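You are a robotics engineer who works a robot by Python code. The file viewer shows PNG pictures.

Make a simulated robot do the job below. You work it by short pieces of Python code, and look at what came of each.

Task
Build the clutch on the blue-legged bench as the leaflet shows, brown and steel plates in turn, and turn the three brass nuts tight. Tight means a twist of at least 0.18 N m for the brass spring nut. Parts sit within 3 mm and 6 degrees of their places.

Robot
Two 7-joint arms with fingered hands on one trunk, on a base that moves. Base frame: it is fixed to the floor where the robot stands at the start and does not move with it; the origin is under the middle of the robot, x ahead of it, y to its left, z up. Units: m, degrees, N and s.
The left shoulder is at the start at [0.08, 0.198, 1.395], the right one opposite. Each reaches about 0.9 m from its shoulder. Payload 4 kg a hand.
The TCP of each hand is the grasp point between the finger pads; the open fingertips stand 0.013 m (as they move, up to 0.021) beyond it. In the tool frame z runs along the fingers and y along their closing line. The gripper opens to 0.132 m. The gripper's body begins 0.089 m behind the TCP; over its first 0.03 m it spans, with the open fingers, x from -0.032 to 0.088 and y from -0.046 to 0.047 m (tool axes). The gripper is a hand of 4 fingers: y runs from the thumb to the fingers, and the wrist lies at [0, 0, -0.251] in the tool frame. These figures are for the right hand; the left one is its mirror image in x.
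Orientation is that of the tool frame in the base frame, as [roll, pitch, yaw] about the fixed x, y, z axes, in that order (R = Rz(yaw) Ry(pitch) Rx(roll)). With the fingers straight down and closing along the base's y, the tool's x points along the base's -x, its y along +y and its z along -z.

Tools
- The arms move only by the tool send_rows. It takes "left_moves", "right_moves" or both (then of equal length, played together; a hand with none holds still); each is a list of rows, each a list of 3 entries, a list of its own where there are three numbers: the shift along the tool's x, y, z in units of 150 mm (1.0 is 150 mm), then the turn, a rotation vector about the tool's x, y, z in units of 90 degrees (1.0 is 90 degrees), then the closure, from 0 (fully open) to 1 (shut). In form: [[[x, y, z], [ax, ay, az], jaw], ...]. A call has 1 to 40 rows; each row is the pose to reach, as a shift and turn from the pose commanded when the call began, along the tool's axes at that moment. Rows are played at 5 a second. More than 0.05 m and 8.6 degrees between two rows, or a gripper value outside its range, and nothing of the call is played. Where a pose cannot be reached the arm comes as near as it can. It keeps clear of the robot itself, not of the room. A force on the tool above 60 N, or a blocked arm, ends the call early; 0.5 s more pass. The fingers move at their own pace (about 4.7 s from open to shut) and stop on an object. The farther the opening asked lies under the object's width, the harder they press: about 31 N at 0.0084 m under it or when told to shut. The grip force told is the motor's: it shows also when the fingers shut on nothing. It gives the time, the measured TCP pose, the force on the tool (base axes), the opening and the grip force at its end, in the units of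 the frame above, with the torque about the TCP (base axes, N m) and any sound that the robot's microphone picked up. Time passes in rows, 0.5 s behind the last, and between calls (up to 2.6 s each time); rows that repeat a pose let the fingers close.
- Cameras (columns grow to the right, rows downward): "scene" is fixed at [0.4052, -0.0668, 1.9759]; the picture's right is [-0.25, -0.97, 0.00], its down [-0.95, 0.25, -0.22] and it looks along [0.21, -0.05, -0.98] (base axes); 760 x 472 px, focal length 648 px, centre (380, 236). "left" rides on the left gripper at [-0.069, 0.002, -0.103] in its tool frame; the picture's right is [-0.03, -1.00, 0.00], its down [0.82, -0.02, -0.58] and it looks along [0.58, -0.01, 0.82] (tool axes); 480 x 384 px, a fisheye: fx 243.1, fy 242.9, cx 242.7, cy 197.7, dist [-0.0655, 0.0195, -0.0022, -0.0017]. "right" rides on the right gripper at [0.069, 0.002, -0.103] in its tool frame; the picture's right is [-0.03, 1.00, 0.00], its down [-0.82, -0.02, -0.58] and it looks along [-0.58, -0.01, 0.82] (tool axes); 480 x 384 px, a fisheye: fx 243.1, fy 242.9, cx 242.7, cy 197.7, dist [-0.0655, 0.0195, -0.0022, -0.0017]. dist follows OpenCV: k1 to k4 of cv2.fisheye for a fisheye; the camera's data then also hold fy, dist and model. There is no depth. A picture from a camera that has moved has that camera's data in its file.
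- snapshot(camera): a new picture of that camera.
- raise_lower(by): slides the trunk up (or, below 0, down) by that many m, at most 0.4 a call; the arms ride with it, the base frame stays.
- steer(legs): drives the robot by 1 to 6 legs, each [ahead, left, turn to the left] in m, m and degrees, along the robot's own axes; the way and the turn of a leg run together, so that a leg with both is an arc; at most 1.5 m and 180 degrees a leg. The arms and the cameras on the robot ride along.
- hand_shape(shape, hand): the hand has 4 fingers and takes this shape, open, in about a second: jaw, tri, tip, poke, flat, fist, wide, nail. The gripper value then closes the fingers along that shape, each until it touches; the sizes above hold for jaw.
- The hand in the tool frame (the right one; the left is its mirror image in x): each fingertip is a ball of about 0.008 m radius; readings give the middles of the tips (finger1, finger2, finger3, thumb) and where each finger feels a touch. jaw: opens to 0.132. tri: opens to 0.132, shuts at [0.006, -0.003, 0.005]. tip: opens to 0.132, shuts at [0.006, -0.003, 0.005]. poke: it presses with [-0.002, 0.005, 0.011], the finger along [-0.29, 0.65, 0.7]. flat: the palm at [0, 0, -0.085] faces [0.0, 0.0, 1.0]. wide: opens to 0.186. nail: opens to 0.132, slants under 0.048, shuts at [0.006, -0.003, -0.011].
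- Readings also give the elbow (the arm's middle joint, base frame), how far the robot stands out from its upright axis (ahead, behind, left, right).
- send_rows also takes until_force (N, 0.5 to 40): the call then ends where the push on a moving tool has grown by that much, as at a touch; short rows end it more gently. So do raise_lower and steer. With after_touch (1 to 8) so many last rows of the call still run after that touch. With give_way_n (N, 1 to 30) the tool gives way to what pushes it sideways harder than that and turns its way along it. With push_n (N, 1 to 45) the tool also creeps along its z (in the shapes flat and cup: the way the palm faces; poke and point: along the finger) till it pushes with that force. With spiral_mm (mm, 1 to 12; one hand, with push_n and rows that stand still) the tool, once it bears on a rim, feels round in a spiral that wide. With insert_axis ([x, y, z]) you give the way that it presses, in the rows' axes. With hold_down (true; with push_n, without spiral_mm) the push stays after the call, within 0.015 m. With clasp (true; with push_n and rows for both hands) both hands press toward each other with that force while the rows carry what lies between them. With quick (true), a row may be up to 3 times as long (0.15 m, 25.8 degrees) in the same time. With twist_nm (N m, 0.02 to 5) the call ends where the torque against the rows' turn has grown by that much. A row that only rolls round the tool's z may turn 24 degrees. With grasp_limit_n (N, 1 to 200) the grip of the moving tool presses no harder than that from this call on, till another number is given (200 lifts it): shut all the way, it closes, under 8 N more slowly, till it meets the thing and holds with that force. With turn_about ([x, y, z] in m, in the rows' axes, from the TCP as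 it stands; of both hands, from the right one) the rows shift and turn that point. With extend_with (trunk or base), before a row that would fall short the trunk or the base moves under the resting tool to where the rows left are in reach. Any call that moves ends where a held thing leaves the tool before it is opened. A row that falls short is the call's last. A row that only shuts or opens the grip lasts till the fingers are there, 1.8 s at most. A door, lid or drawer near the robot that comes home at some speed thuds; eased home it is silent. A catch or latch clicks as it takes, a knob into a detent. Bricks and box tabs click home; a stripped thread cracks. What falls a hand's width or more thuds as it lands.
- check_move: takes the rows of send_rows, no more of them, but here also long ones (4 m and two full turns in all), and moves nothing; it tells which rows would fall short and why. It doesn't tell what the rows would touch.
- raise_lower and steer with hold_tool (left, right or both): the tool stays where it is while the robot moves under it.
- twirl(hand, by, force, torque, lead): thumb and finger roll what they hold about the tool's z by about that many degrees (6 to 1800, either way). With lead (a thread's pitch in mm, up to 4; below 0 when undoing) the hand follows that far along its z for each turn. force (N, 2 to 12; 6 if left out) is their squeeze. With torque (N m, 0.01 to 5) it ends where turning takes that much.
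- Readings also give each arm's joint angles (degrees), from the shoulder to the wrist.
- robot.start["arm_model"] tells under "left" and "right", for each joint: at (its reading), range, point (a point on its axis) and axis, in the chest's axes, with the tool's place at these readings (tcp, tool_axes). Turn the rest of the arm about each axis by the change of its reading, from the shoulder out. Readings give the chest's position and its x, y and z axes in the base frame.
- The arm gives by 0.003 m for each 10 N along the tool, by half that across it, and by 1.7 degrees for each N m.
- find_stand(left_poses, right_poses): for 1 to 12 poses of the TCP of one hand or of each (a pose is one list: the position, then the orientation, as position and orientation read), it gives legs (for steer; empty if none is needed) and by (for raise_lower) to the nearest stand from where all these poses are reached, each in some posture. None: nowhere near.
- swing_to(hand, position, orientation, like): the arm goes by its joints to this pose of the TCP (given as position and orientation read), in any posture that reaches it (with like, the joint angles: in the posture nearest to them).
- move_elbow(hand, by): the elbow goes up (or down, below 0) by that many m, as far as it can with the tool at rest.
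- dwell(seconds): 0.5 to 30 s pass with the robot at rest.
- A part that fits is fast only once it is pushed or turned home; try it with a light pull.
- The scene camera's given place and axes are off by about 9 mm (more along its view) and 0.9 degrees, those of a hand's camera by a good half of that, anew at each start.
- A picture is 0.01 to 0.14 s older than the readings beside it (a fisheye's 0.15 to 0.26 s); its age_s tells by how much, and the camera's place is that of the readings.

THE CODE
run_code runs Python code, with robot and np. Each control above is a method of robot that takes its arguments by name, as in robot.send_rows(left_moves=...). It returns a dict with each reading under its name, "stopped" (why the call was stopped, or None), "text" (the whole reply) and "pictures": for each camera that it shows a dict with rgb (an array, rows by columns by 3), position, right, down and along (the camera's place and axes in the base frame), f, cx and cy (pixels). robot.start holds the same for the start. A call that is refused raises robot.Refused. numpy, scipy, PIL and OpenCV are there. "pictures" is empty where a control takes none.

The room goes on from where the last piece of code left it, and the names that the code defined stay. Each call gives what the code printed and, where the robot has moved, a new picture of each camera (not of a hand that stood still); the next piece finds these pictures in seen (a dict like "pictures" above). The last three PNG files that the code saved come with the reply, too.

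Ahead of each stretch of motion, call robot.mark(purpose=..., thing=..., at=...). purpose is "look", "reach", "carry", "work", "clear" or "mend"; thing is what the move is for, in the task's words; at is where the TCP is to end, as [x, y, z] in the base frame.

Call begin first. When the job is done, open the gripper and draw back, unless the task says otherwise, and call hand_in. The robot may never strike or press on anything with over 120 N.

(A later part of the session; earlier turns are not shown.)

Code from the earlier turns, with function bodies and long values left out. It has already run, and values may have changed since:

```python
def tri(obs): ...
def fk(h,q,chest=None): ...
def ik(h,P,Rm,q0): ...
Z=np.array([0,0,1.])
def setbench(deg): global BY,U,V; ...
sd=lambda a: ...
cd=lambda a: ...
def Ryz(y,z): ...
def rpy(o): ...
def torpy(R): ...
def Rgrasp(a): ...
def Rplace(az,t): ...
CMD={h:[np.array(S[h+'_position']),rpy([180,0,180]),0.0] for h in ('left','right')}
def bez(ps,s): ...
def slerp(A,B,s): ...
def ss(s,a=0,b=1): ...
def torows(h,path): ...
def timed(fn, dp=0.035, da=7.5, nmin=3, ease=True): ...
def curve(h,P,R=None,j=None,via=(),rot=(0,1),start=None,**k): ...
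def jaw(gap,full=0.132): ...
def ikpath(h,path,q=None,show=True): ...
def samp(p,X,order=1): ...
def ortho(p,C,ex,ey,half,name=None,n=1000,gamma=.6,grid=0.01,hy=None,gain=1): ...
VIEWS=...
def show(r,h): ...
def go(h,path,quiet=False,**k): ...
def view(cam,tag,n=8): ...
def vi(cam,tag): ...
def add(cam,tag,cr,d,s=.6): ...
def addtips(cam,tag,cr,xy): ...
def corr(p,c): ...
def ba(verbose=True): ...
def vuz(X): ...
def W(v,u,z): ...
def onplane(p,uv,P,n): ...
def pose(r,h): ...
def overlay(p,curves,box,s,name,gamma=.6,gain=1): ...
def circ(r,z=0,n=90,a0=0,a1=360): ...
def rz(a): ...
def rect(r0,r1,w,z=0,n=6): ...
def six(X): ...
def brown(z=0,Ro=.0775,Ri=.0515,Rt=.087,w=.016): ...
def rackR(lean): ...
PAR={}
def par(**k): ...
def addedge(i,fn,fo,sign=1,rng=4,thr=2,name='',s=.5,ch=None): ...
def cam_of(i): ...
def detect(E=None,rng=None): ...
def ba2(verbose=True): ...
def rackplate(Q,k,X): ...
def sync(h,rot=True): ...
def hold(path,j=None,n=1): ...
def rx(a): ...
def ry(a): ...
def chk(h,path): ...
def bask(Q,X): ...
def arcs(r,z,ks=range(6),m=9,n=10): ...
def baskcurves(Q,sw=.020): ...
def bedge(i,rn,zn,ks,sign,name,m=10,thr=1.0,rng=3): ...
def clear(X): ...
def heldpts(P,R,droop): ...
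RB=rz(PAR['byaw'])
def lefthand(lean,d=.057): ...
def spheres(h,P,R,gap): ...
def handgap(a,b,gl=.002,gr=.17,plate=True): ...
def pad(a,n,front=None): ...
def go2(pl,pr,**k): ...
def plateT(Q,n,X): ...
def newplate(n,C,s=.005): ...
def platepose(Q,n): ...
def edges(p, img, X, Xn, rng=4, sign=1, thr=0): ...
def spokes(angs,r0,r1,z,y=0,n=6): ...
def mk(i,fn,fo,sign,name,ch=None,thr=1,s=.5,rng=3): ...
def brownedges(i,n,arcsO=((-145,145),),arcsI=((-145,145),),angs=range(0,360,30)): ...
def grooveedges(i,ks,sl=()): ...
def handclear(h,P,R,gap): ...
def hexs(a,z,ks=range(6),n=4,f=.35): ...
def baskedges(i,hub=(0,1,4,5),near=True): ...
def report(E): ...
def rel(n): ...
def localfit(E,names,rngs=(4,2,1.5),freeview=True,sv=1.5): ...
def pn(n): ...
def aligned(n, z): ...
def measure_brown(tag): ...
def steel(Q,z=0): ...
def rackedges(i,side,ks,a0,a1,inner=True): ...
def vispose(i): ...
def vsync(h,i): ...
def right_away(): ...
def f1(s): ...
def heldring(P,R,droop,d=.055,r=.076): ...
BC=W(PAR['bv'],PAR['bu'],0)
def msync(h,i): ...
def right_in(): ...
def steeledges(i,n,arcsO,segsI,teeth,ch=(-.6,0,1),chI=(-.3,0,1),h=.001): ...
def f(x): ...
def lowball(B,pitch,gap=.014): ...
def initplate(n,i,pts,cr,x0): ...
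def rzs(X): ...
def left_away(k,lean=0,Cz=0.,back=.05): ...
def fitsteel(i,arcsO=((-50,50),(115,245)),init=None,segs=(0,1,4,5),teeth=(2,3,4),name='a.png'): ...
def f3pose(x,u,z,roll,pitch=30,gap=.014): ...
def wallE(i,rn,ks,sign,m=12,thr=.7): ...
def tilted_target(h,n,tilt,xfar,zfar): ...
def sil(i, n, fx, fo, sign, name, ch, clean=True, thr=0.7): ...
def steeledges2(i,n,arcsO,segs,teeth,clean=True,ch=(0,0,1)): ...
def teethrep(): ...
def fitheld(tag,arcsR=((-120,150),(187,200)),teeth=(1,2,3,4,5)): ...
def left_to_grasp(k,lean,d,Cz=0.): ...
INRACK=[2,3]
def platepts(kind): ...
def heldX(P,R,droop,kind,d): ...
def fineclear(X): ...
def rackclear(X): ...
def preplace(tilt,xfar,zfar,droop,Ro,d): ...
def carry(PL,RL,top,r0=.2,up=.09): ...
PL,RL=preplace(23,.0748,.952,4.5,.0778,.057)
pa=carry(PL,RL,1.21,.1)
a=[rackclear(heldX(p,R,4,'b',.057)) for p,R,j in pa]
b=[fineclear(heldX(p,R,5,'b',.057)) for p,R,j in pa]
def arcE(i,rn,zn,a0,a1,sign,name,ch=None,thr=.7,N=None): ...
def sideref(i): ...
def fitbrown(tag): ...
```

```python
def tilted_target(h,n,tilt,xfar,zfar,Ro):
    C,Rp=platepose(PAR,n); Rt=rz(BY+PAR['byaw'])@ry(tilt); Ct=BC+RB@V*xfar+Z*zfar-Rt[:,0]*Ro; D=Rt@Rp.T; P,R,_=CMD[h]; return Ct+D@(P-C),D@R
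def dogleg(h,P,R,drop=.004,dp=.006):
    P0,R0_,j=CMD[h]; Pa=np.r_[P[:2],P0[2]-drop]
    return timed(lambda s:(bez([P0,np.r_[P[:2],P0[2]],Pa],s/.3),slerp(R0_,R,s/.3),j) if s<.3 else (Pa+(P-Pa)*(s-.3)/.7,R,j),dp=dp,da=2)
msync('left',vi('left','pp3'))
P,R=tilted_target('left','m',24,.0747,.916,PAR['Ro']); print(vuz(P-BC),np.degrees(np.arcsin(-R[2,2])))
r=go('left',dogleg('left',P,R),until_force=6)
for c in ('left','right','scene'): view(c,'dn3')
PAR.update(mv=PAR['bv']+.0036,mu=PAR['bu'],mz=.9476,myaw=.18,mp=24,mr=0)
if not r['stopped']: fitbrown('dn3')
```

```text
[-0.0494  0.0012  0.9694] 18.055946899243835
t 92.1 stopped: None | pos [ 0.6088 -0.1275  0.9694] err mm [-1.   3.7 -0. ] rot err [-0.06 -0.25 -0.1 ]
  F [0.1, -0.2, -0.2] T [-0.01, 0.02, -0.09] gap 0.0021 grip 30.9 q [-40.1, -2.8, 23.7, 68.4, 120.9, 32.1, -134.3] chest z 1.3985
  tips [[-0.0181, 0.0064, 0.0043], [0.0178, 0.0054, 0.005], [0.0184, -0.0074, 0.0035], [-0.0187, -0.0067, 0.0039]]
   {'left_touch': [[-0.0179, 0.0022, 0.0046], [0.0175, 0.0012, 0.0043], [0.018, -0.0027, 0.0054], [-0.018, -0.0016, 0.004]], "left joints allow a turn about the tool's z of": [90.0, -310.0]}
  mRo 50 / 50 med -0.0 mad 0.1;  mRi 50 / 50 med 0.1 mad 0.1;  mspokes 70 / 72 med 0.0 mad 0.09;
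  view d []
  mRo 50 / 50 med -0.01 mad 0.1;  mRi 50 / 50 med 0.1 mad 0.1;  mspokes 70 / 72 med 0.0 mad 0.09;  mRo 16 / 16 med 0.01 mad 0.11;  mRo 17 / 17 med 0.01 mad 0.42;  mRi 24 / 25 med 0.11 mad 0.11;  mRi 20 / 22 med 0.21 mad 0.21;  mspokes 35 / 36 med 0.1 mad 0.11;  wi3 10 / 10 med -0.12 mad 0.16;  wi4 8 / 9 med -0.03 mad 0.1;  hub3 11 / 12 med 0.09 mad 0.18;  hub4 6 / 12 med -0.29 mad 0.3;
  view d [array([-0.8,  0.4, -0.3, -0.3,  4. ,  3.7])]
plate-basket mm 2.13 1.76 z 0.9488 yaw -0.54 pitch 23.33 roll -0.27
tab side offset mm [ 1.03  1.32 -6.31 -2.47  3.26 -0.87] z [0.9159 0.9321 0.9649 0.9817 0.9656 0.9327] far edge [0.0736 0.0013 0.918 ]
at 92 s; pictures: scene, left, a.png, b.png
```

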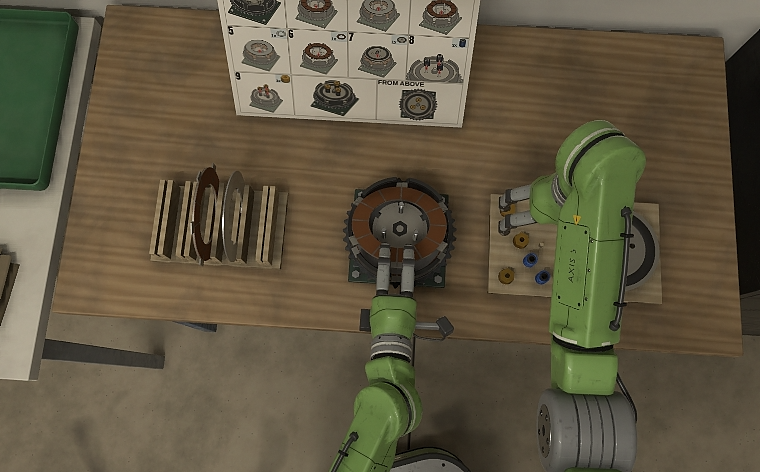

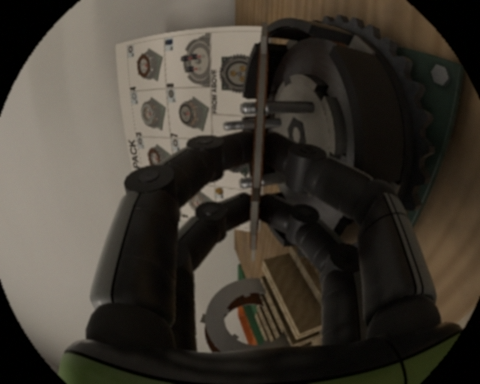

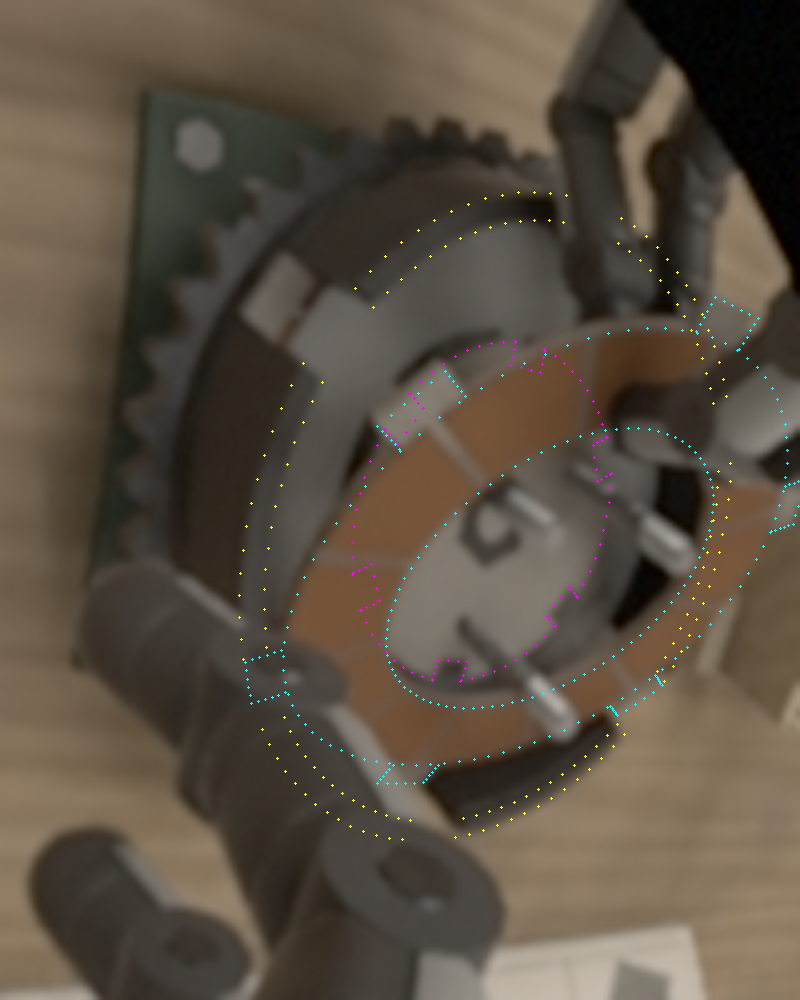

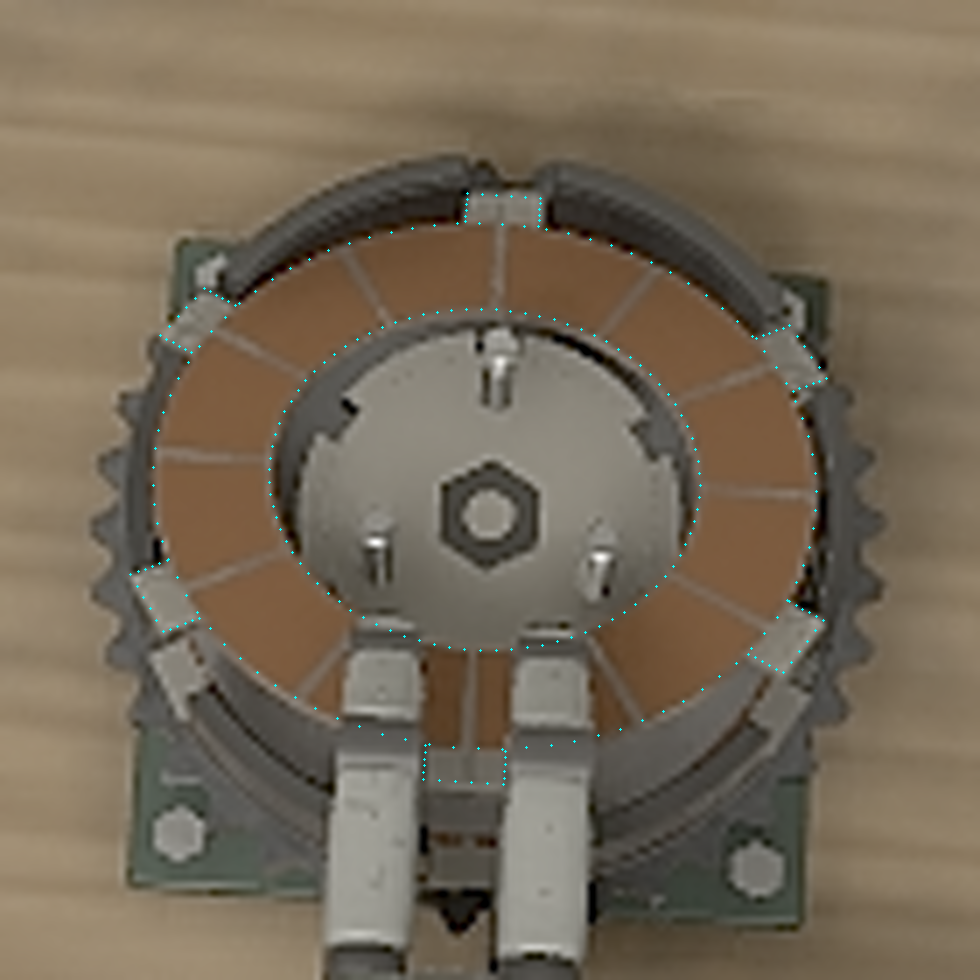

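```python
def release(dv,du,dyaw=0,pitch=30,zt=.9705,back=.045):
    P0,R0_,_=CMD['left']; PN=np.array([0,0,.0045]); B=P0+R0_@PN; R=rz(dyaw)@R0_@rx(pitch-np.degrees(np.arcsin(-R0_[2,2]))); P=B+V*dv+U*du-R@PN; P[2]=zt
    pa=curve('left',P,R,da=5); pa+=hold(pa,jaw(.016),1)
    return pa+curve('left',P-V*back+Z*.001,start=pa[-1],dp=.008)
robot.mark(purpose='clear',thing='second brown plate',at=(CMD['left'][0]-V*.045).tolist())
r=go('left',release(.0005,-.0018,.4))
for c in ('left','right','scene'): view(c,'in3')
PAR.update(mv=PAR['bv'],mu=PAR['bu'],mz=.9156,myaw=.18,mp=0,mr=0)
cs=[plateT(PAR,'m',brown(.0018,PAR['Ro'],PAR['Ri'],.087,.018))]
overlay(cam_of(vi('right','in3')),cs,(320,40,480,240),5,'a.png'); overlay(cam_of(vi('left','in3')),cs,(150,0,400,260),4.5,'b.png',.6,1.5)
```

```text
t 95.8 stopped: None | pos [ 0.5674 -0.1185  0.9711] err mm [ 0.1  0.8 -0.4] rot err [ 0.24 -0.29  0.4 ]
  F [-0.1, 0.0, 0.0] T [-0.07, 0.0, -0.03] gap 0.0164 grip 0.1 q [-42.3, -12.4, 36.6, 72.5, 133.8, 51.2, -156.4] chest z 1.3985
  tips [[-0.0182, 0.0164, 0.005], [0.0178, 0.0144, 0.0049], [0.0181, -0.0157, 0.0049], [-0.0187, -0.016, 0.0052]]
   {"left joints allow a turn about the tool's z of": [20.0, -330.0]}
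at 96 s; pictures: scene, left, a.png, b.png
```

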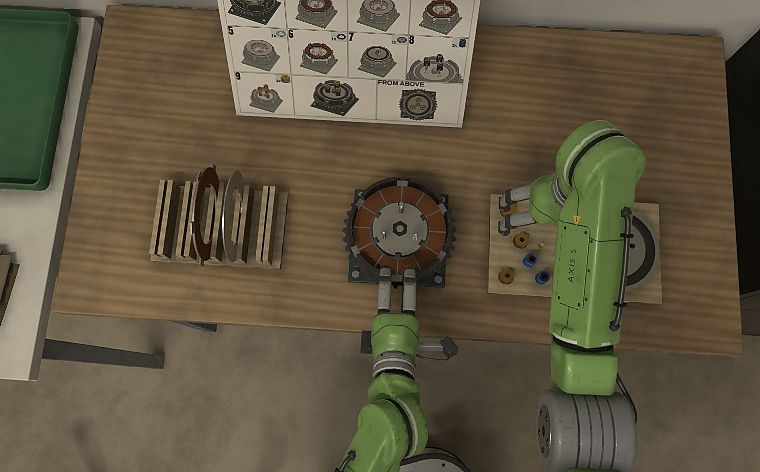

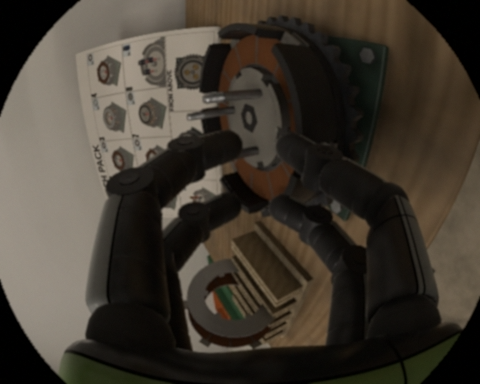

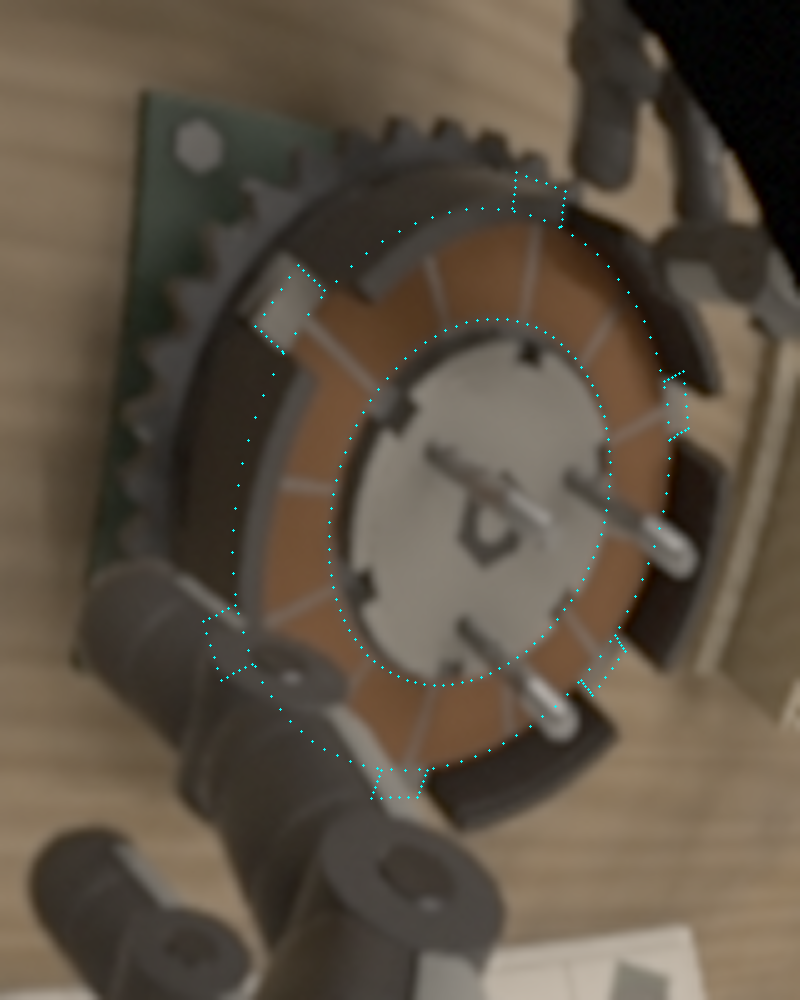

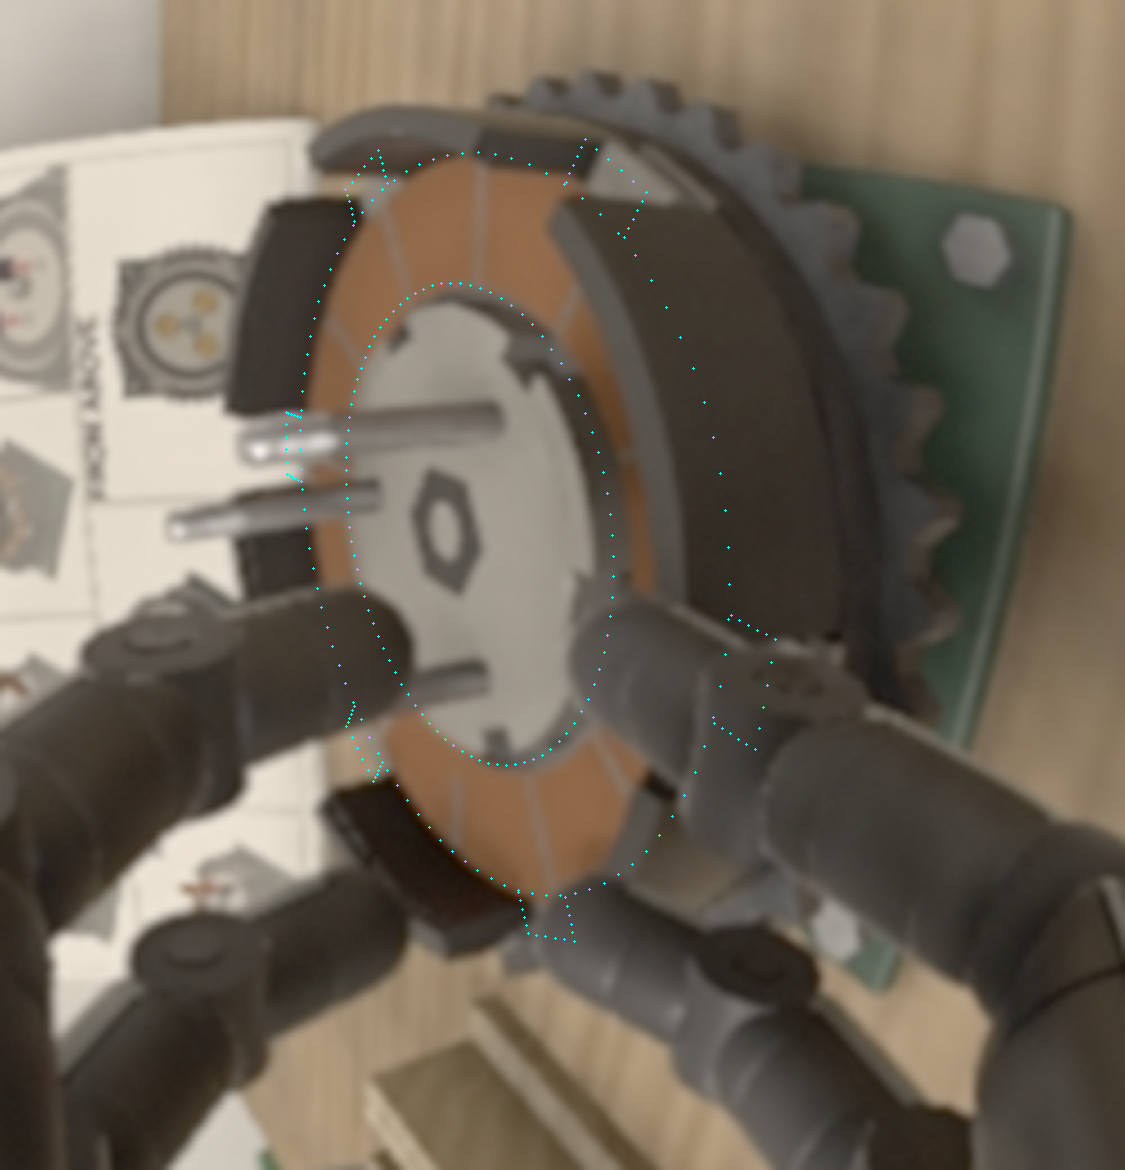

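```python
msync('left',vi('left','in3'))
pl=left_to_grasp(3,-1.5,.055,-.004)
k=[round(handclear('left',p,R,.014)) for p,R,j in pl]; print(k)
if chk('left',pl)['text'].startswith('every') and min(k)>0:
    robot.mark(purpose='reach',thing='second steel plate',at=pl[-1][0].tolist())
    r=go('left',pl); L=view('left','grip4'); msync('left',vi('left','grip4')); INRACK=[2]
    PL,RL=preplace(22,.0762,.945,8,.0762,.055); pa=carry(PL,RL,1.14,.05,.06)
    a=[rackclear(heldX(p,R,3,'s',.055)) for p,R,j in pa]; b=[fineclear(heldX(p,R,9,'s',.055)) for p,R,j in pa]; print(a,b[-10:],[round(handclear('left',p,R,0)) for p,R,j in pa]); r=chk('left',pa)
```

```text
[19, 36, 56, 76, 95, 112, 127, 130, 119, 110, 101, 94, 87, 79, 68, 50, 25, 5, 4, 1, 1, 1, 1]
every row is in reach
t 102.1 stopped: None | pos [0.7149 0.1236 0.9879] err mm [ 1.   0.3 -0.7] rot err [-0.24  0.39 -0.48]
  F [-0.7, -0.9, -0.5] T [-0.03, 0.06, 0.01] gap 0.0 grip 31.2 q [-4.3, 17.5, 36.5, 50.0, 159.8, 88.9, -129.7] chest z 1.3993
  tips [[-0.0183, 0.0067, 0.004], [0.0181, 0.0064, 0.004], [0.0178, -0.0045, 0.0037], [-0.0187, -0.0044, 0.0041]]
   {'left_mean force': [0.13, -0.05, 0.11], 'left_touch': [[-0.0185, 0.0019, 0.0042], [0.0179, 0.0017, 0.0033], [0.0184, -0.001, 0.0044], [-0.0179, -0.0002, 0.0043]], 'right_mean force': [-0.1, -0.09, 0.06], "left joints allow a turn about the tool's z of": [40.0, -300.0]}
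[0, 0, 9, 37, 46, 50, 54, 59, 66, 75, 85, 97, 111, 122, 130, 139, 150, 160, 166, 158, 149, 145] [(134, 111), (118, 102), (101, 94), (83, 86), (67, 79), (53, 70), (36, 55), (13, 29), (8, 11), (8, 5)] [8, 11, 28, 48, 73, 89, 102, 114, 125, 137, 149, 163, 154, 140, 125, 110, 93, 75, 55, 34, 18, 13]
every row is in reach
at 102 s; pictures: scene, left
```

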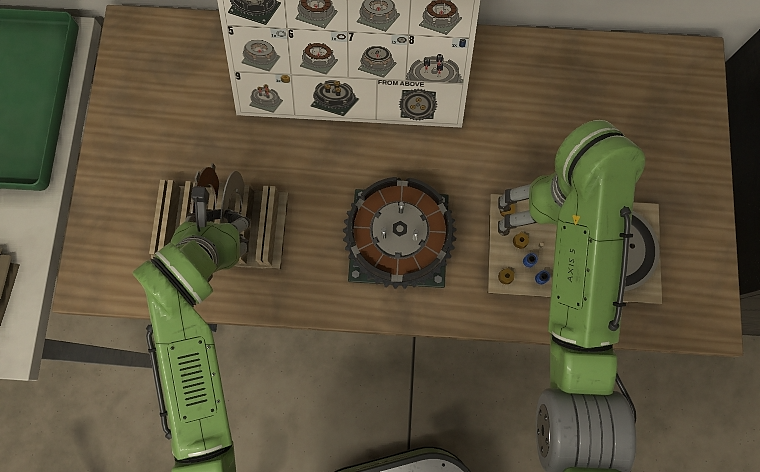

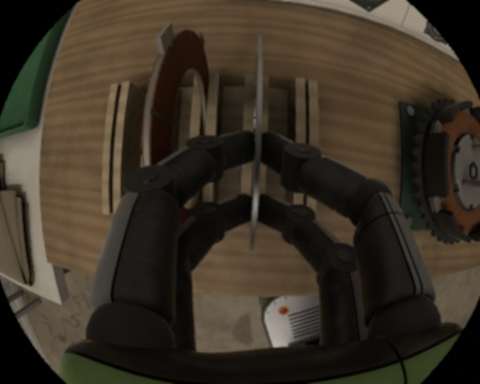

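```python
PL,RL=preplace(22,.0762,.950,8,.0762,.055); PL=PL+U*.0015; pa=carry(PL,RL,1.14,.05,.06)
robot.mark(purpose='carry',thing='second steel plate',at=(PL-Z*.031).tolist())
r=go('left',pa)
for c in ('left','right','scene'): view(c,'pp4')
def guess_steel(tag,droop):
    P,R=pose(VIEWS[vi('left',tag)]['r'],'left'); Rp=R@rx(droop); C=vuz(P+R[:,2]*.004+R[:,1]*.001+Rp[:,2]*.055); PAR.update(mv=C[0],mu=C[1],mz=C[2],myaw=.18,mp=np.degrees(np.arcsin(-Rp[2,2])),mr=0)
guess_steel('pp4',8); rel('m')
def ov3(tag):
    cs=[plateT(PAR,'m',steel(PAR,.0013))]
    overlay(cam_of(vi('right',tag)),cs+baskcurves(PAR)[:3:2],(350,70,480,220),7,'a.png',.6,1.3); overlay(cam_of(vi('scene',tag)),cs,(340,165,460,285),8,'b.png'); overlay(cam_of(vi('left',tag)),cs+baskcurves(PAR)[:3:2],(200,10,400,270),4.5,'c.png',.6,1.5)
ov3('pp4')
```

```text
t 107.4 stopped: None | pos [ 0.6119 -0.1314  0.9998] err mm [ 2.5 -0.5 -0.4] rot err [ 0.1  -0.03  0.22]
  F [0.3, -0.8, -2.7] T [0.01, 0.1, 0.03] gap 0.0 grip 31.0 q [-40.7, -4.0, 26.5, 69.1, 116.5, 32.0, -130.4] chest z 1.3986
  tips [[-0.0183, 0.0065, 0.004], [0.0181, 0.0064, 0.004], [0.0178, -0.0045, 0.0037], [-0.0187, -0.0056, 0.0038]]
   {'left_touch': [[-0.0184, 0.0013, 0.0047], [0.0187, 0.0024, 0.0041], [0.0189, -0.0005, 0.0051], [-0.0184, -0.0003, 0.0048]], "left joints allow a turn about the tool's z of": [90.0, -310.0]}
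plate-basket mm 7.79 2.08 z 0.9792 yaw 0.0 pitch 22.0 roll 0
at 107 s; pictures: scene, left, a.png, b.png, c.png
```

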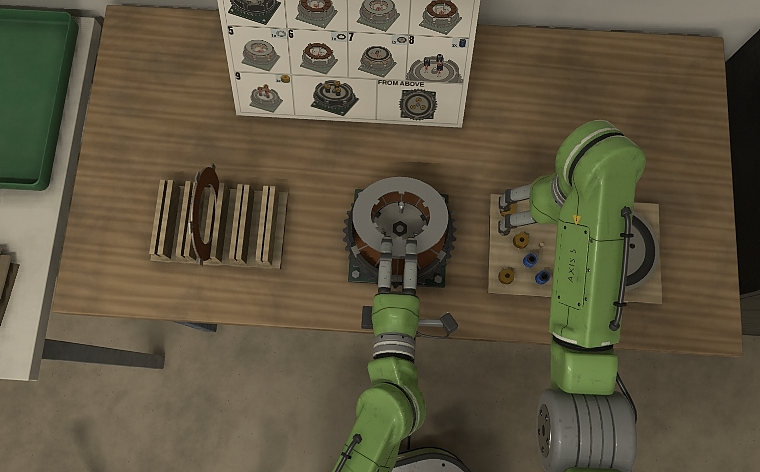

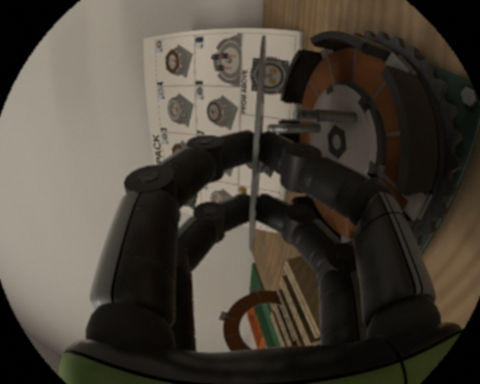

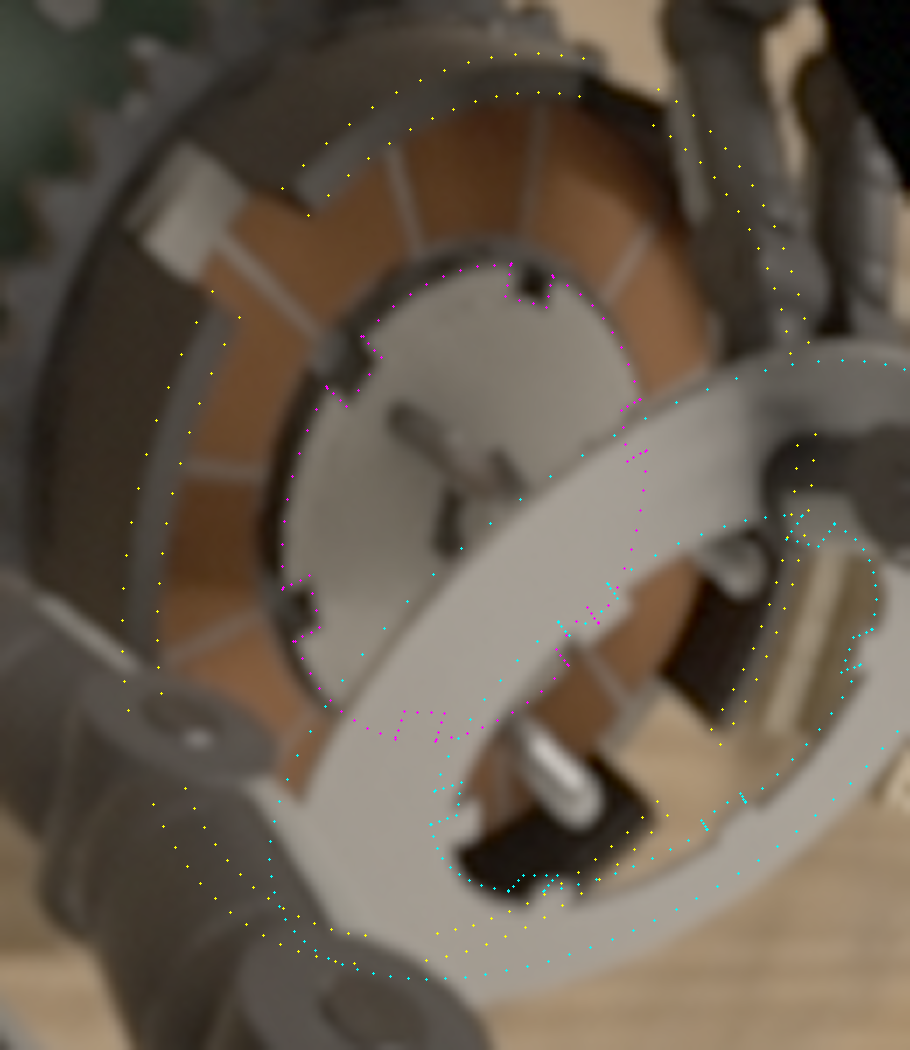

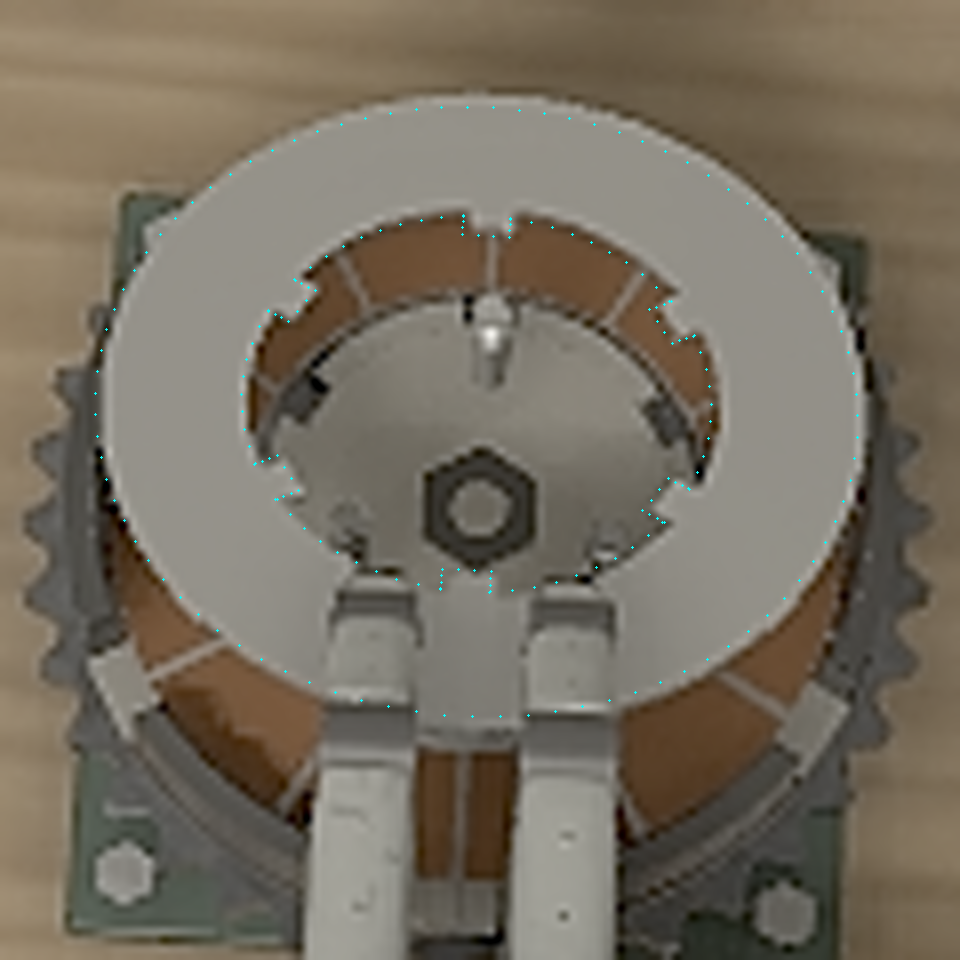

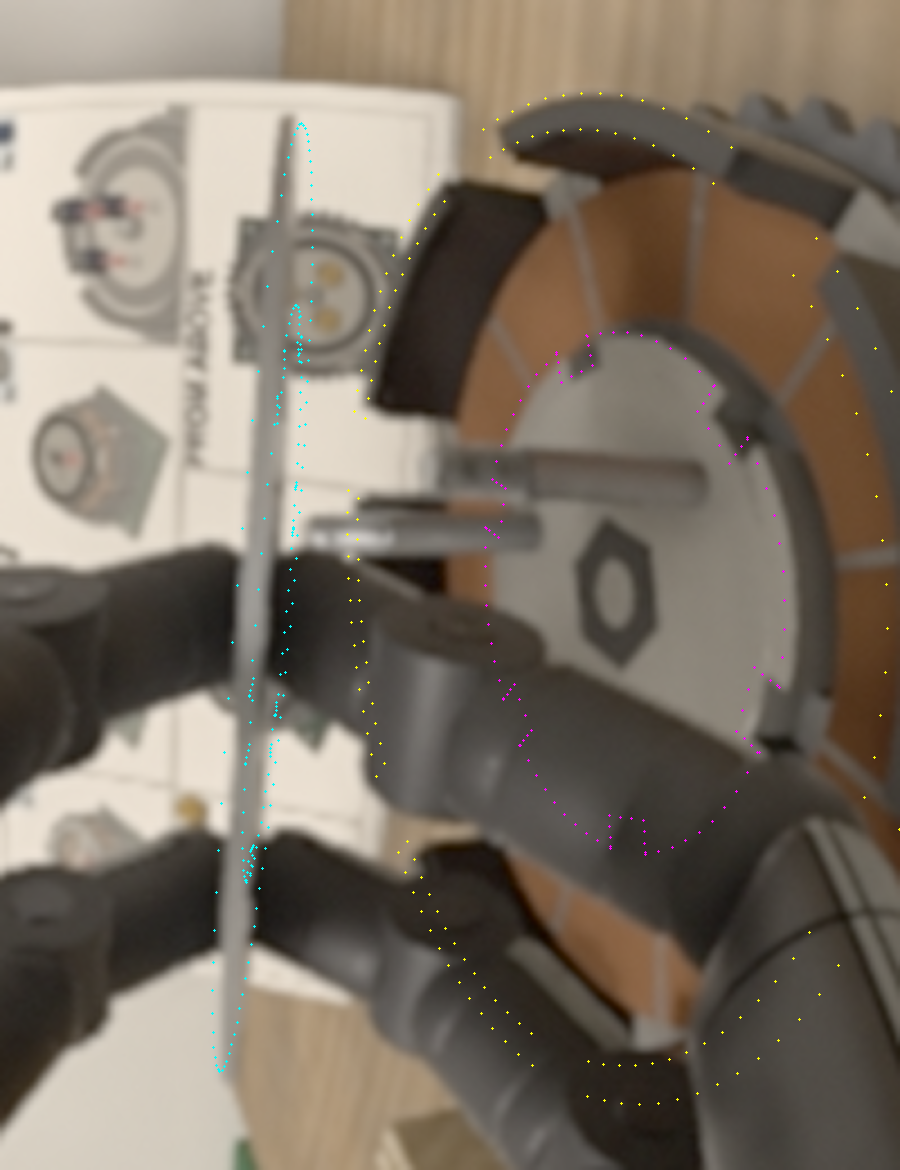

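```python
import inspect
guess_steel('pp4',4.5); rel('m'); teethrep(); ov3('pp4')
```

```text
plate-basket mm 8.95 2.09 z 0.9824 yaw 0.0 pitch 18.5 roll 0
teeth side offset mm [np.float64(2.06), np.float64(-5.73), np.float64(-9.78), np.float64(-2.06), np.float64(7.73), np.float64(7.79)] z [0.9682 0.9753 0.9894 0.9965 0.9894 0.9753] far edge [0.0812 0.0023 0.9582]
at 107 s; pictures: a.png, b.png, c.png
```

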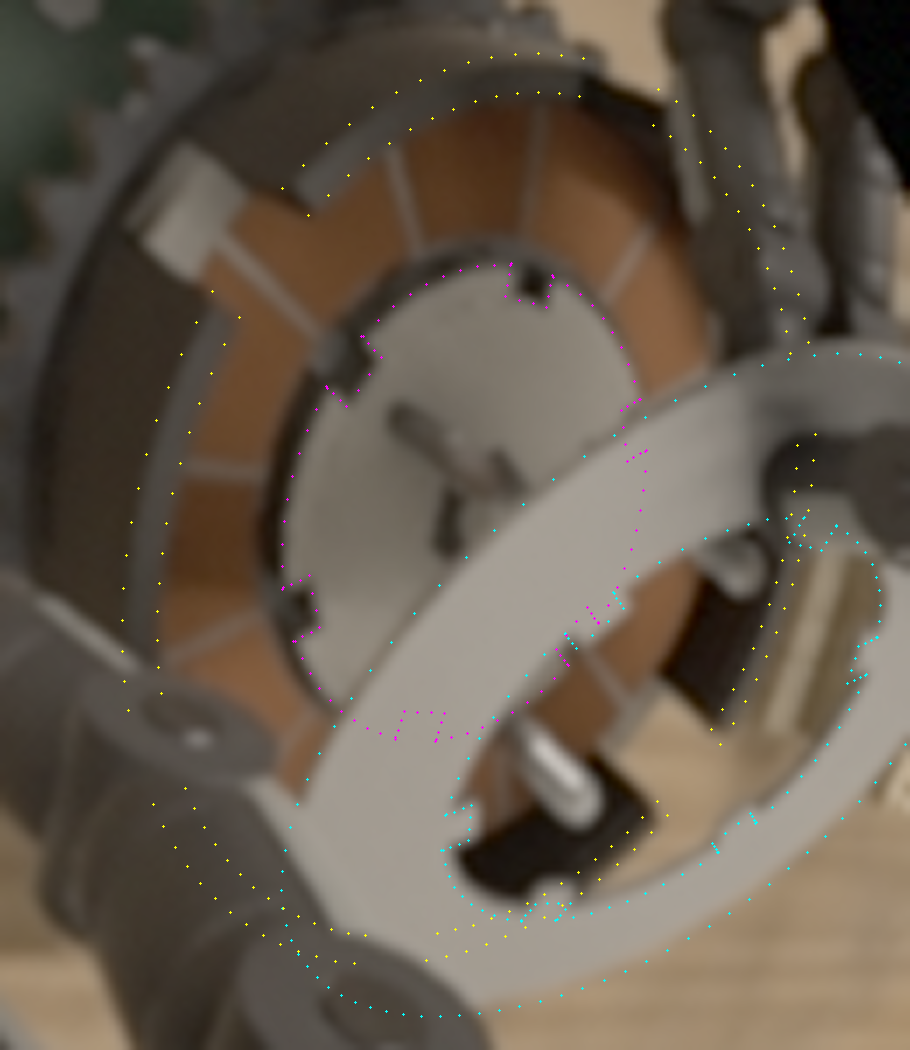

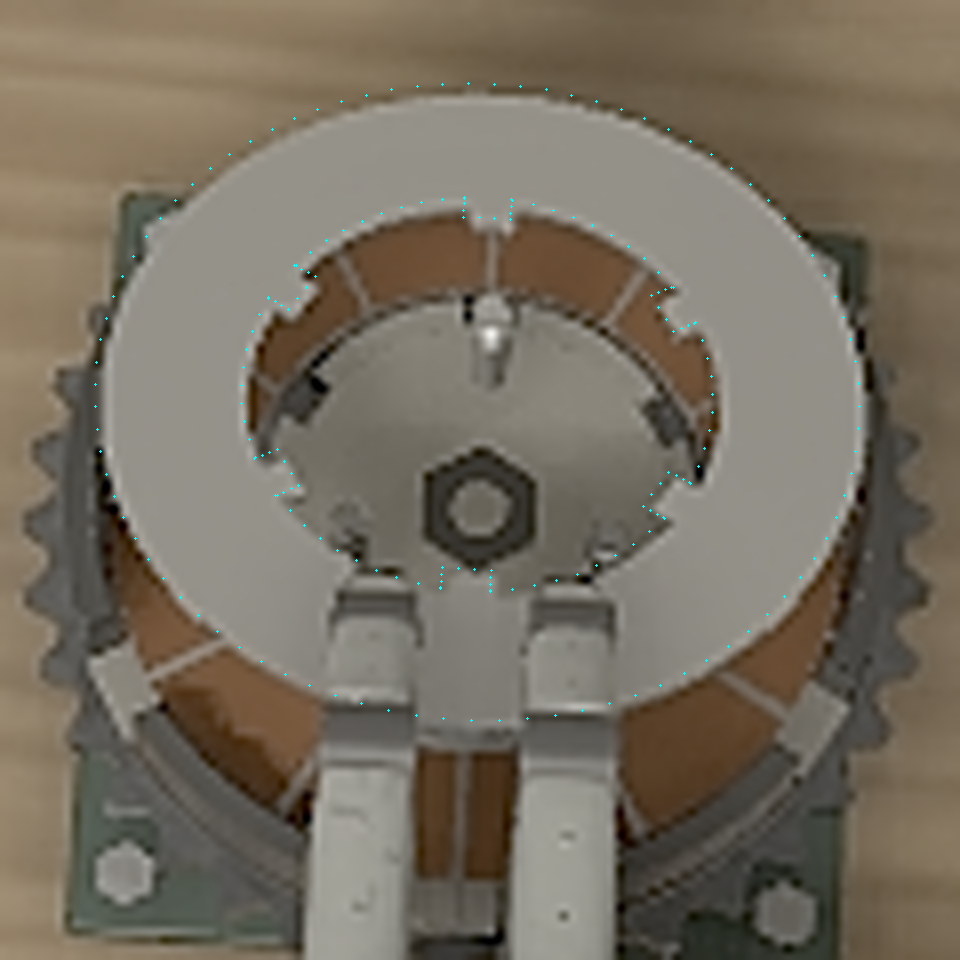

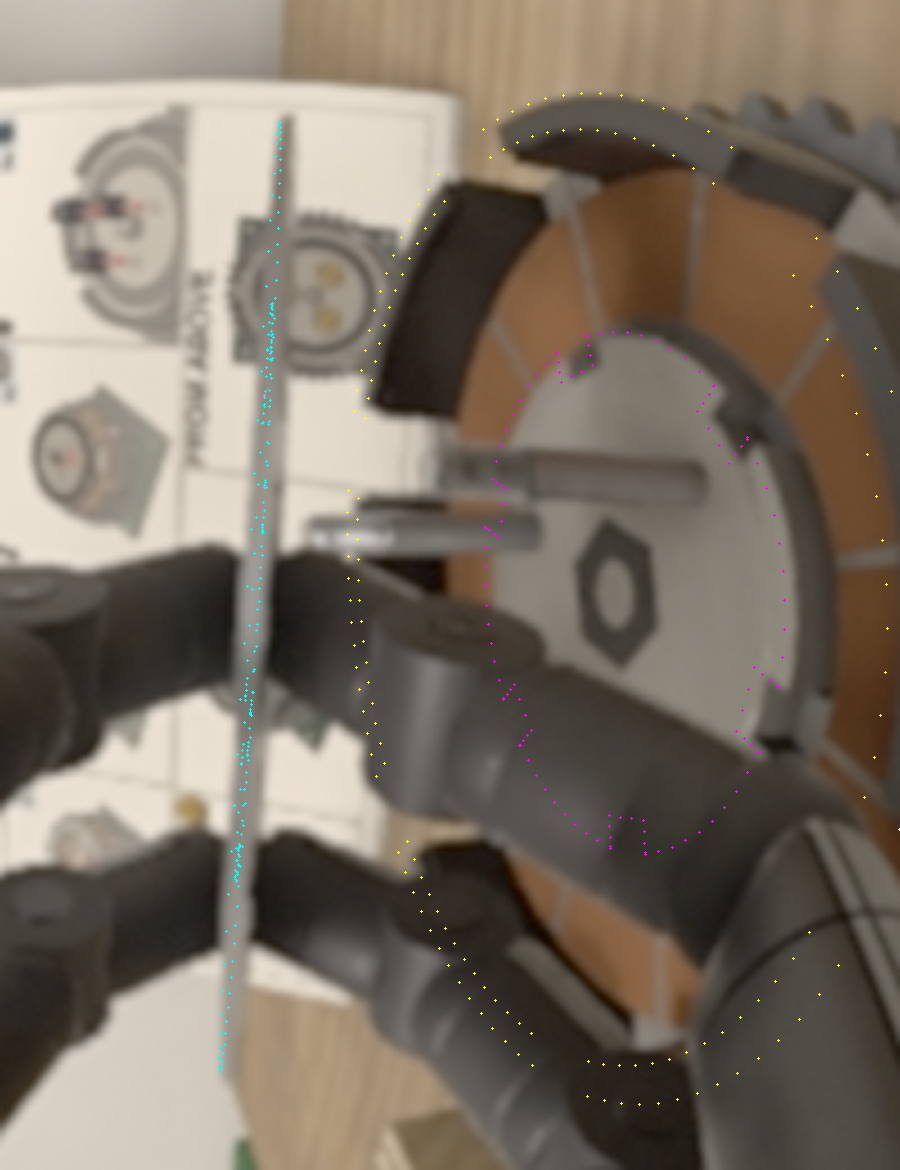

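```python
def fitsteel(tag,aS=((-125,125),),segS=(0,5),tS=(0,1,5),aR=((205,250),(30,120)),segR=(0,1,2,3,4),tR=(2,4,5)):
    i=vi('right',tag); s=vi('scene',tag)
    for k,s_ in zip(pn('m'),[.004]*3+[3]*3): par(**{k:(PAR[k],s_)})
    Es=steeledges2(s,'m',aS,segS,tS,clean=False)
    for e in Es: e['s']=.2
    localfit(Es,['mv','mu','myaw'],(3,1.5))
    Er=steeledges2(i,'m',aR,segR,tR,clean=False)+sideref(i)
    localfit(Es+Er,pn('m'),(3,2,1.5)); rel('m'); teethrep(); ov3(tag)
    return Es,Er
Es,Er=fitsteel('pp4')
print(pose(VIEWS[vi('left','pp4')]['r'],'left'), CMD['left'])
```

```text
So-125 52 / 52 med 0.11 mad 0.26;  Si0 10 / 10 med 0.3 mad 0.3;  Si5 10 / 10 med 0.28 mad 0.28;  t0+1 3 / 3 med 0.15 mad 0.15;  t0-1 3 / 3 med 0.15 mad 0.15;  t1+1 3 / 3 med 0.19 mad 0.19;  t1-1 3 / 3 med 0.41 mad 0.41;  t5+1 3 / 3 med 0.41 mad 0.41;  t5-1 3 / 3 med 0.49 mad 0.49;
  view d []
  So-125 51 / 52 med 0.08 mad 0.12;  Si0 10 / 10 med 0.48 mad 0.48;  Si5 10 / 10 med 0.45 mad 0.45;  t0+1 3 / 3 med 0.11 mad 0.11;  t0-1 3 / 3 med 0.3 mad 0.3;  t1+1 3 / 3 med 0.29 mad 0.29;  t1-1 3 / 3 med 0.31 mad 0.31;  t5+1 3 / 3 med 0.19 mad 0.19;  t5-1 3 / 3 med 0.61 mad 0.61;  So205 2 / 11 med -0.13 mad 0.13;  So30 12 / 20 med 0.95 mad 0.95;  Si0 10 / 10 med 0.9 mad 0.9;  Si1 10 / 10 med 0.55 mad 0.55;  Si2 5 / 10 med 0.25 mad 0.44;  Si3 7 / 10 med 0.41 mad 0.41;  Si4 9 / 10 med 0.03 mad 0.05;  t2+1 3 / 3 med 0.57 mad 0.57;  t2-1 3 / 3 med 1.25 mad 1.25;  t4+1 3 / 3 med -0.1 mad 0.1;  t4-1 3 / 3 med -0.2 mad 0.2;  t5+1 3 / 3 med 0.1 mad 0.1;  t5-1 0 / 3;  wi3 1 / 10 med 0.03 mad 0.03;  wi4 5 / 9 med 0.21 mad 0.21;  hub3 12 / 12 med 0.12 mad 0.12;  hub4 12 / 12 med -0.1 mad 0.1;
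  view d [array([-0. ,  0.1,  0.5,  1.5, -0.9, -1.1])]
plate-basket mm 7.38 0.75 z 0.984 yaw 0.23 pitch 19.67 roll -0.18
teeth side offset mm [np.float64(0.9), np.float64(-4.69), np.float64(-7.67), np.float64(-0.56), np.float64(7.37), np.float64(5.84)] z [0.9691 0.9764 0.9914 0.999  0.9916 0.9767] far edge [0.0791 0.0013 0.9584]
(array([ 0.6119, -0.1314,  0.9998]), array([[ 0.304 ,  0.23  ,  0.9245],
       [ 0.9527, -0.0752, -0.2946],
       [ 0.0017,  0.9703, -0.2419]])) [array([ 0.6094, -0.1309,  1.0002]), array([[ 0.3077,  0.2302,  0.9232],
       [ 0.9515, -0.0744, -0.2985],
       [ 0.    ,  0.9703, -0.2419]]), 1.0]
at 107 s; pictures: a.png, b.png, c.png
```

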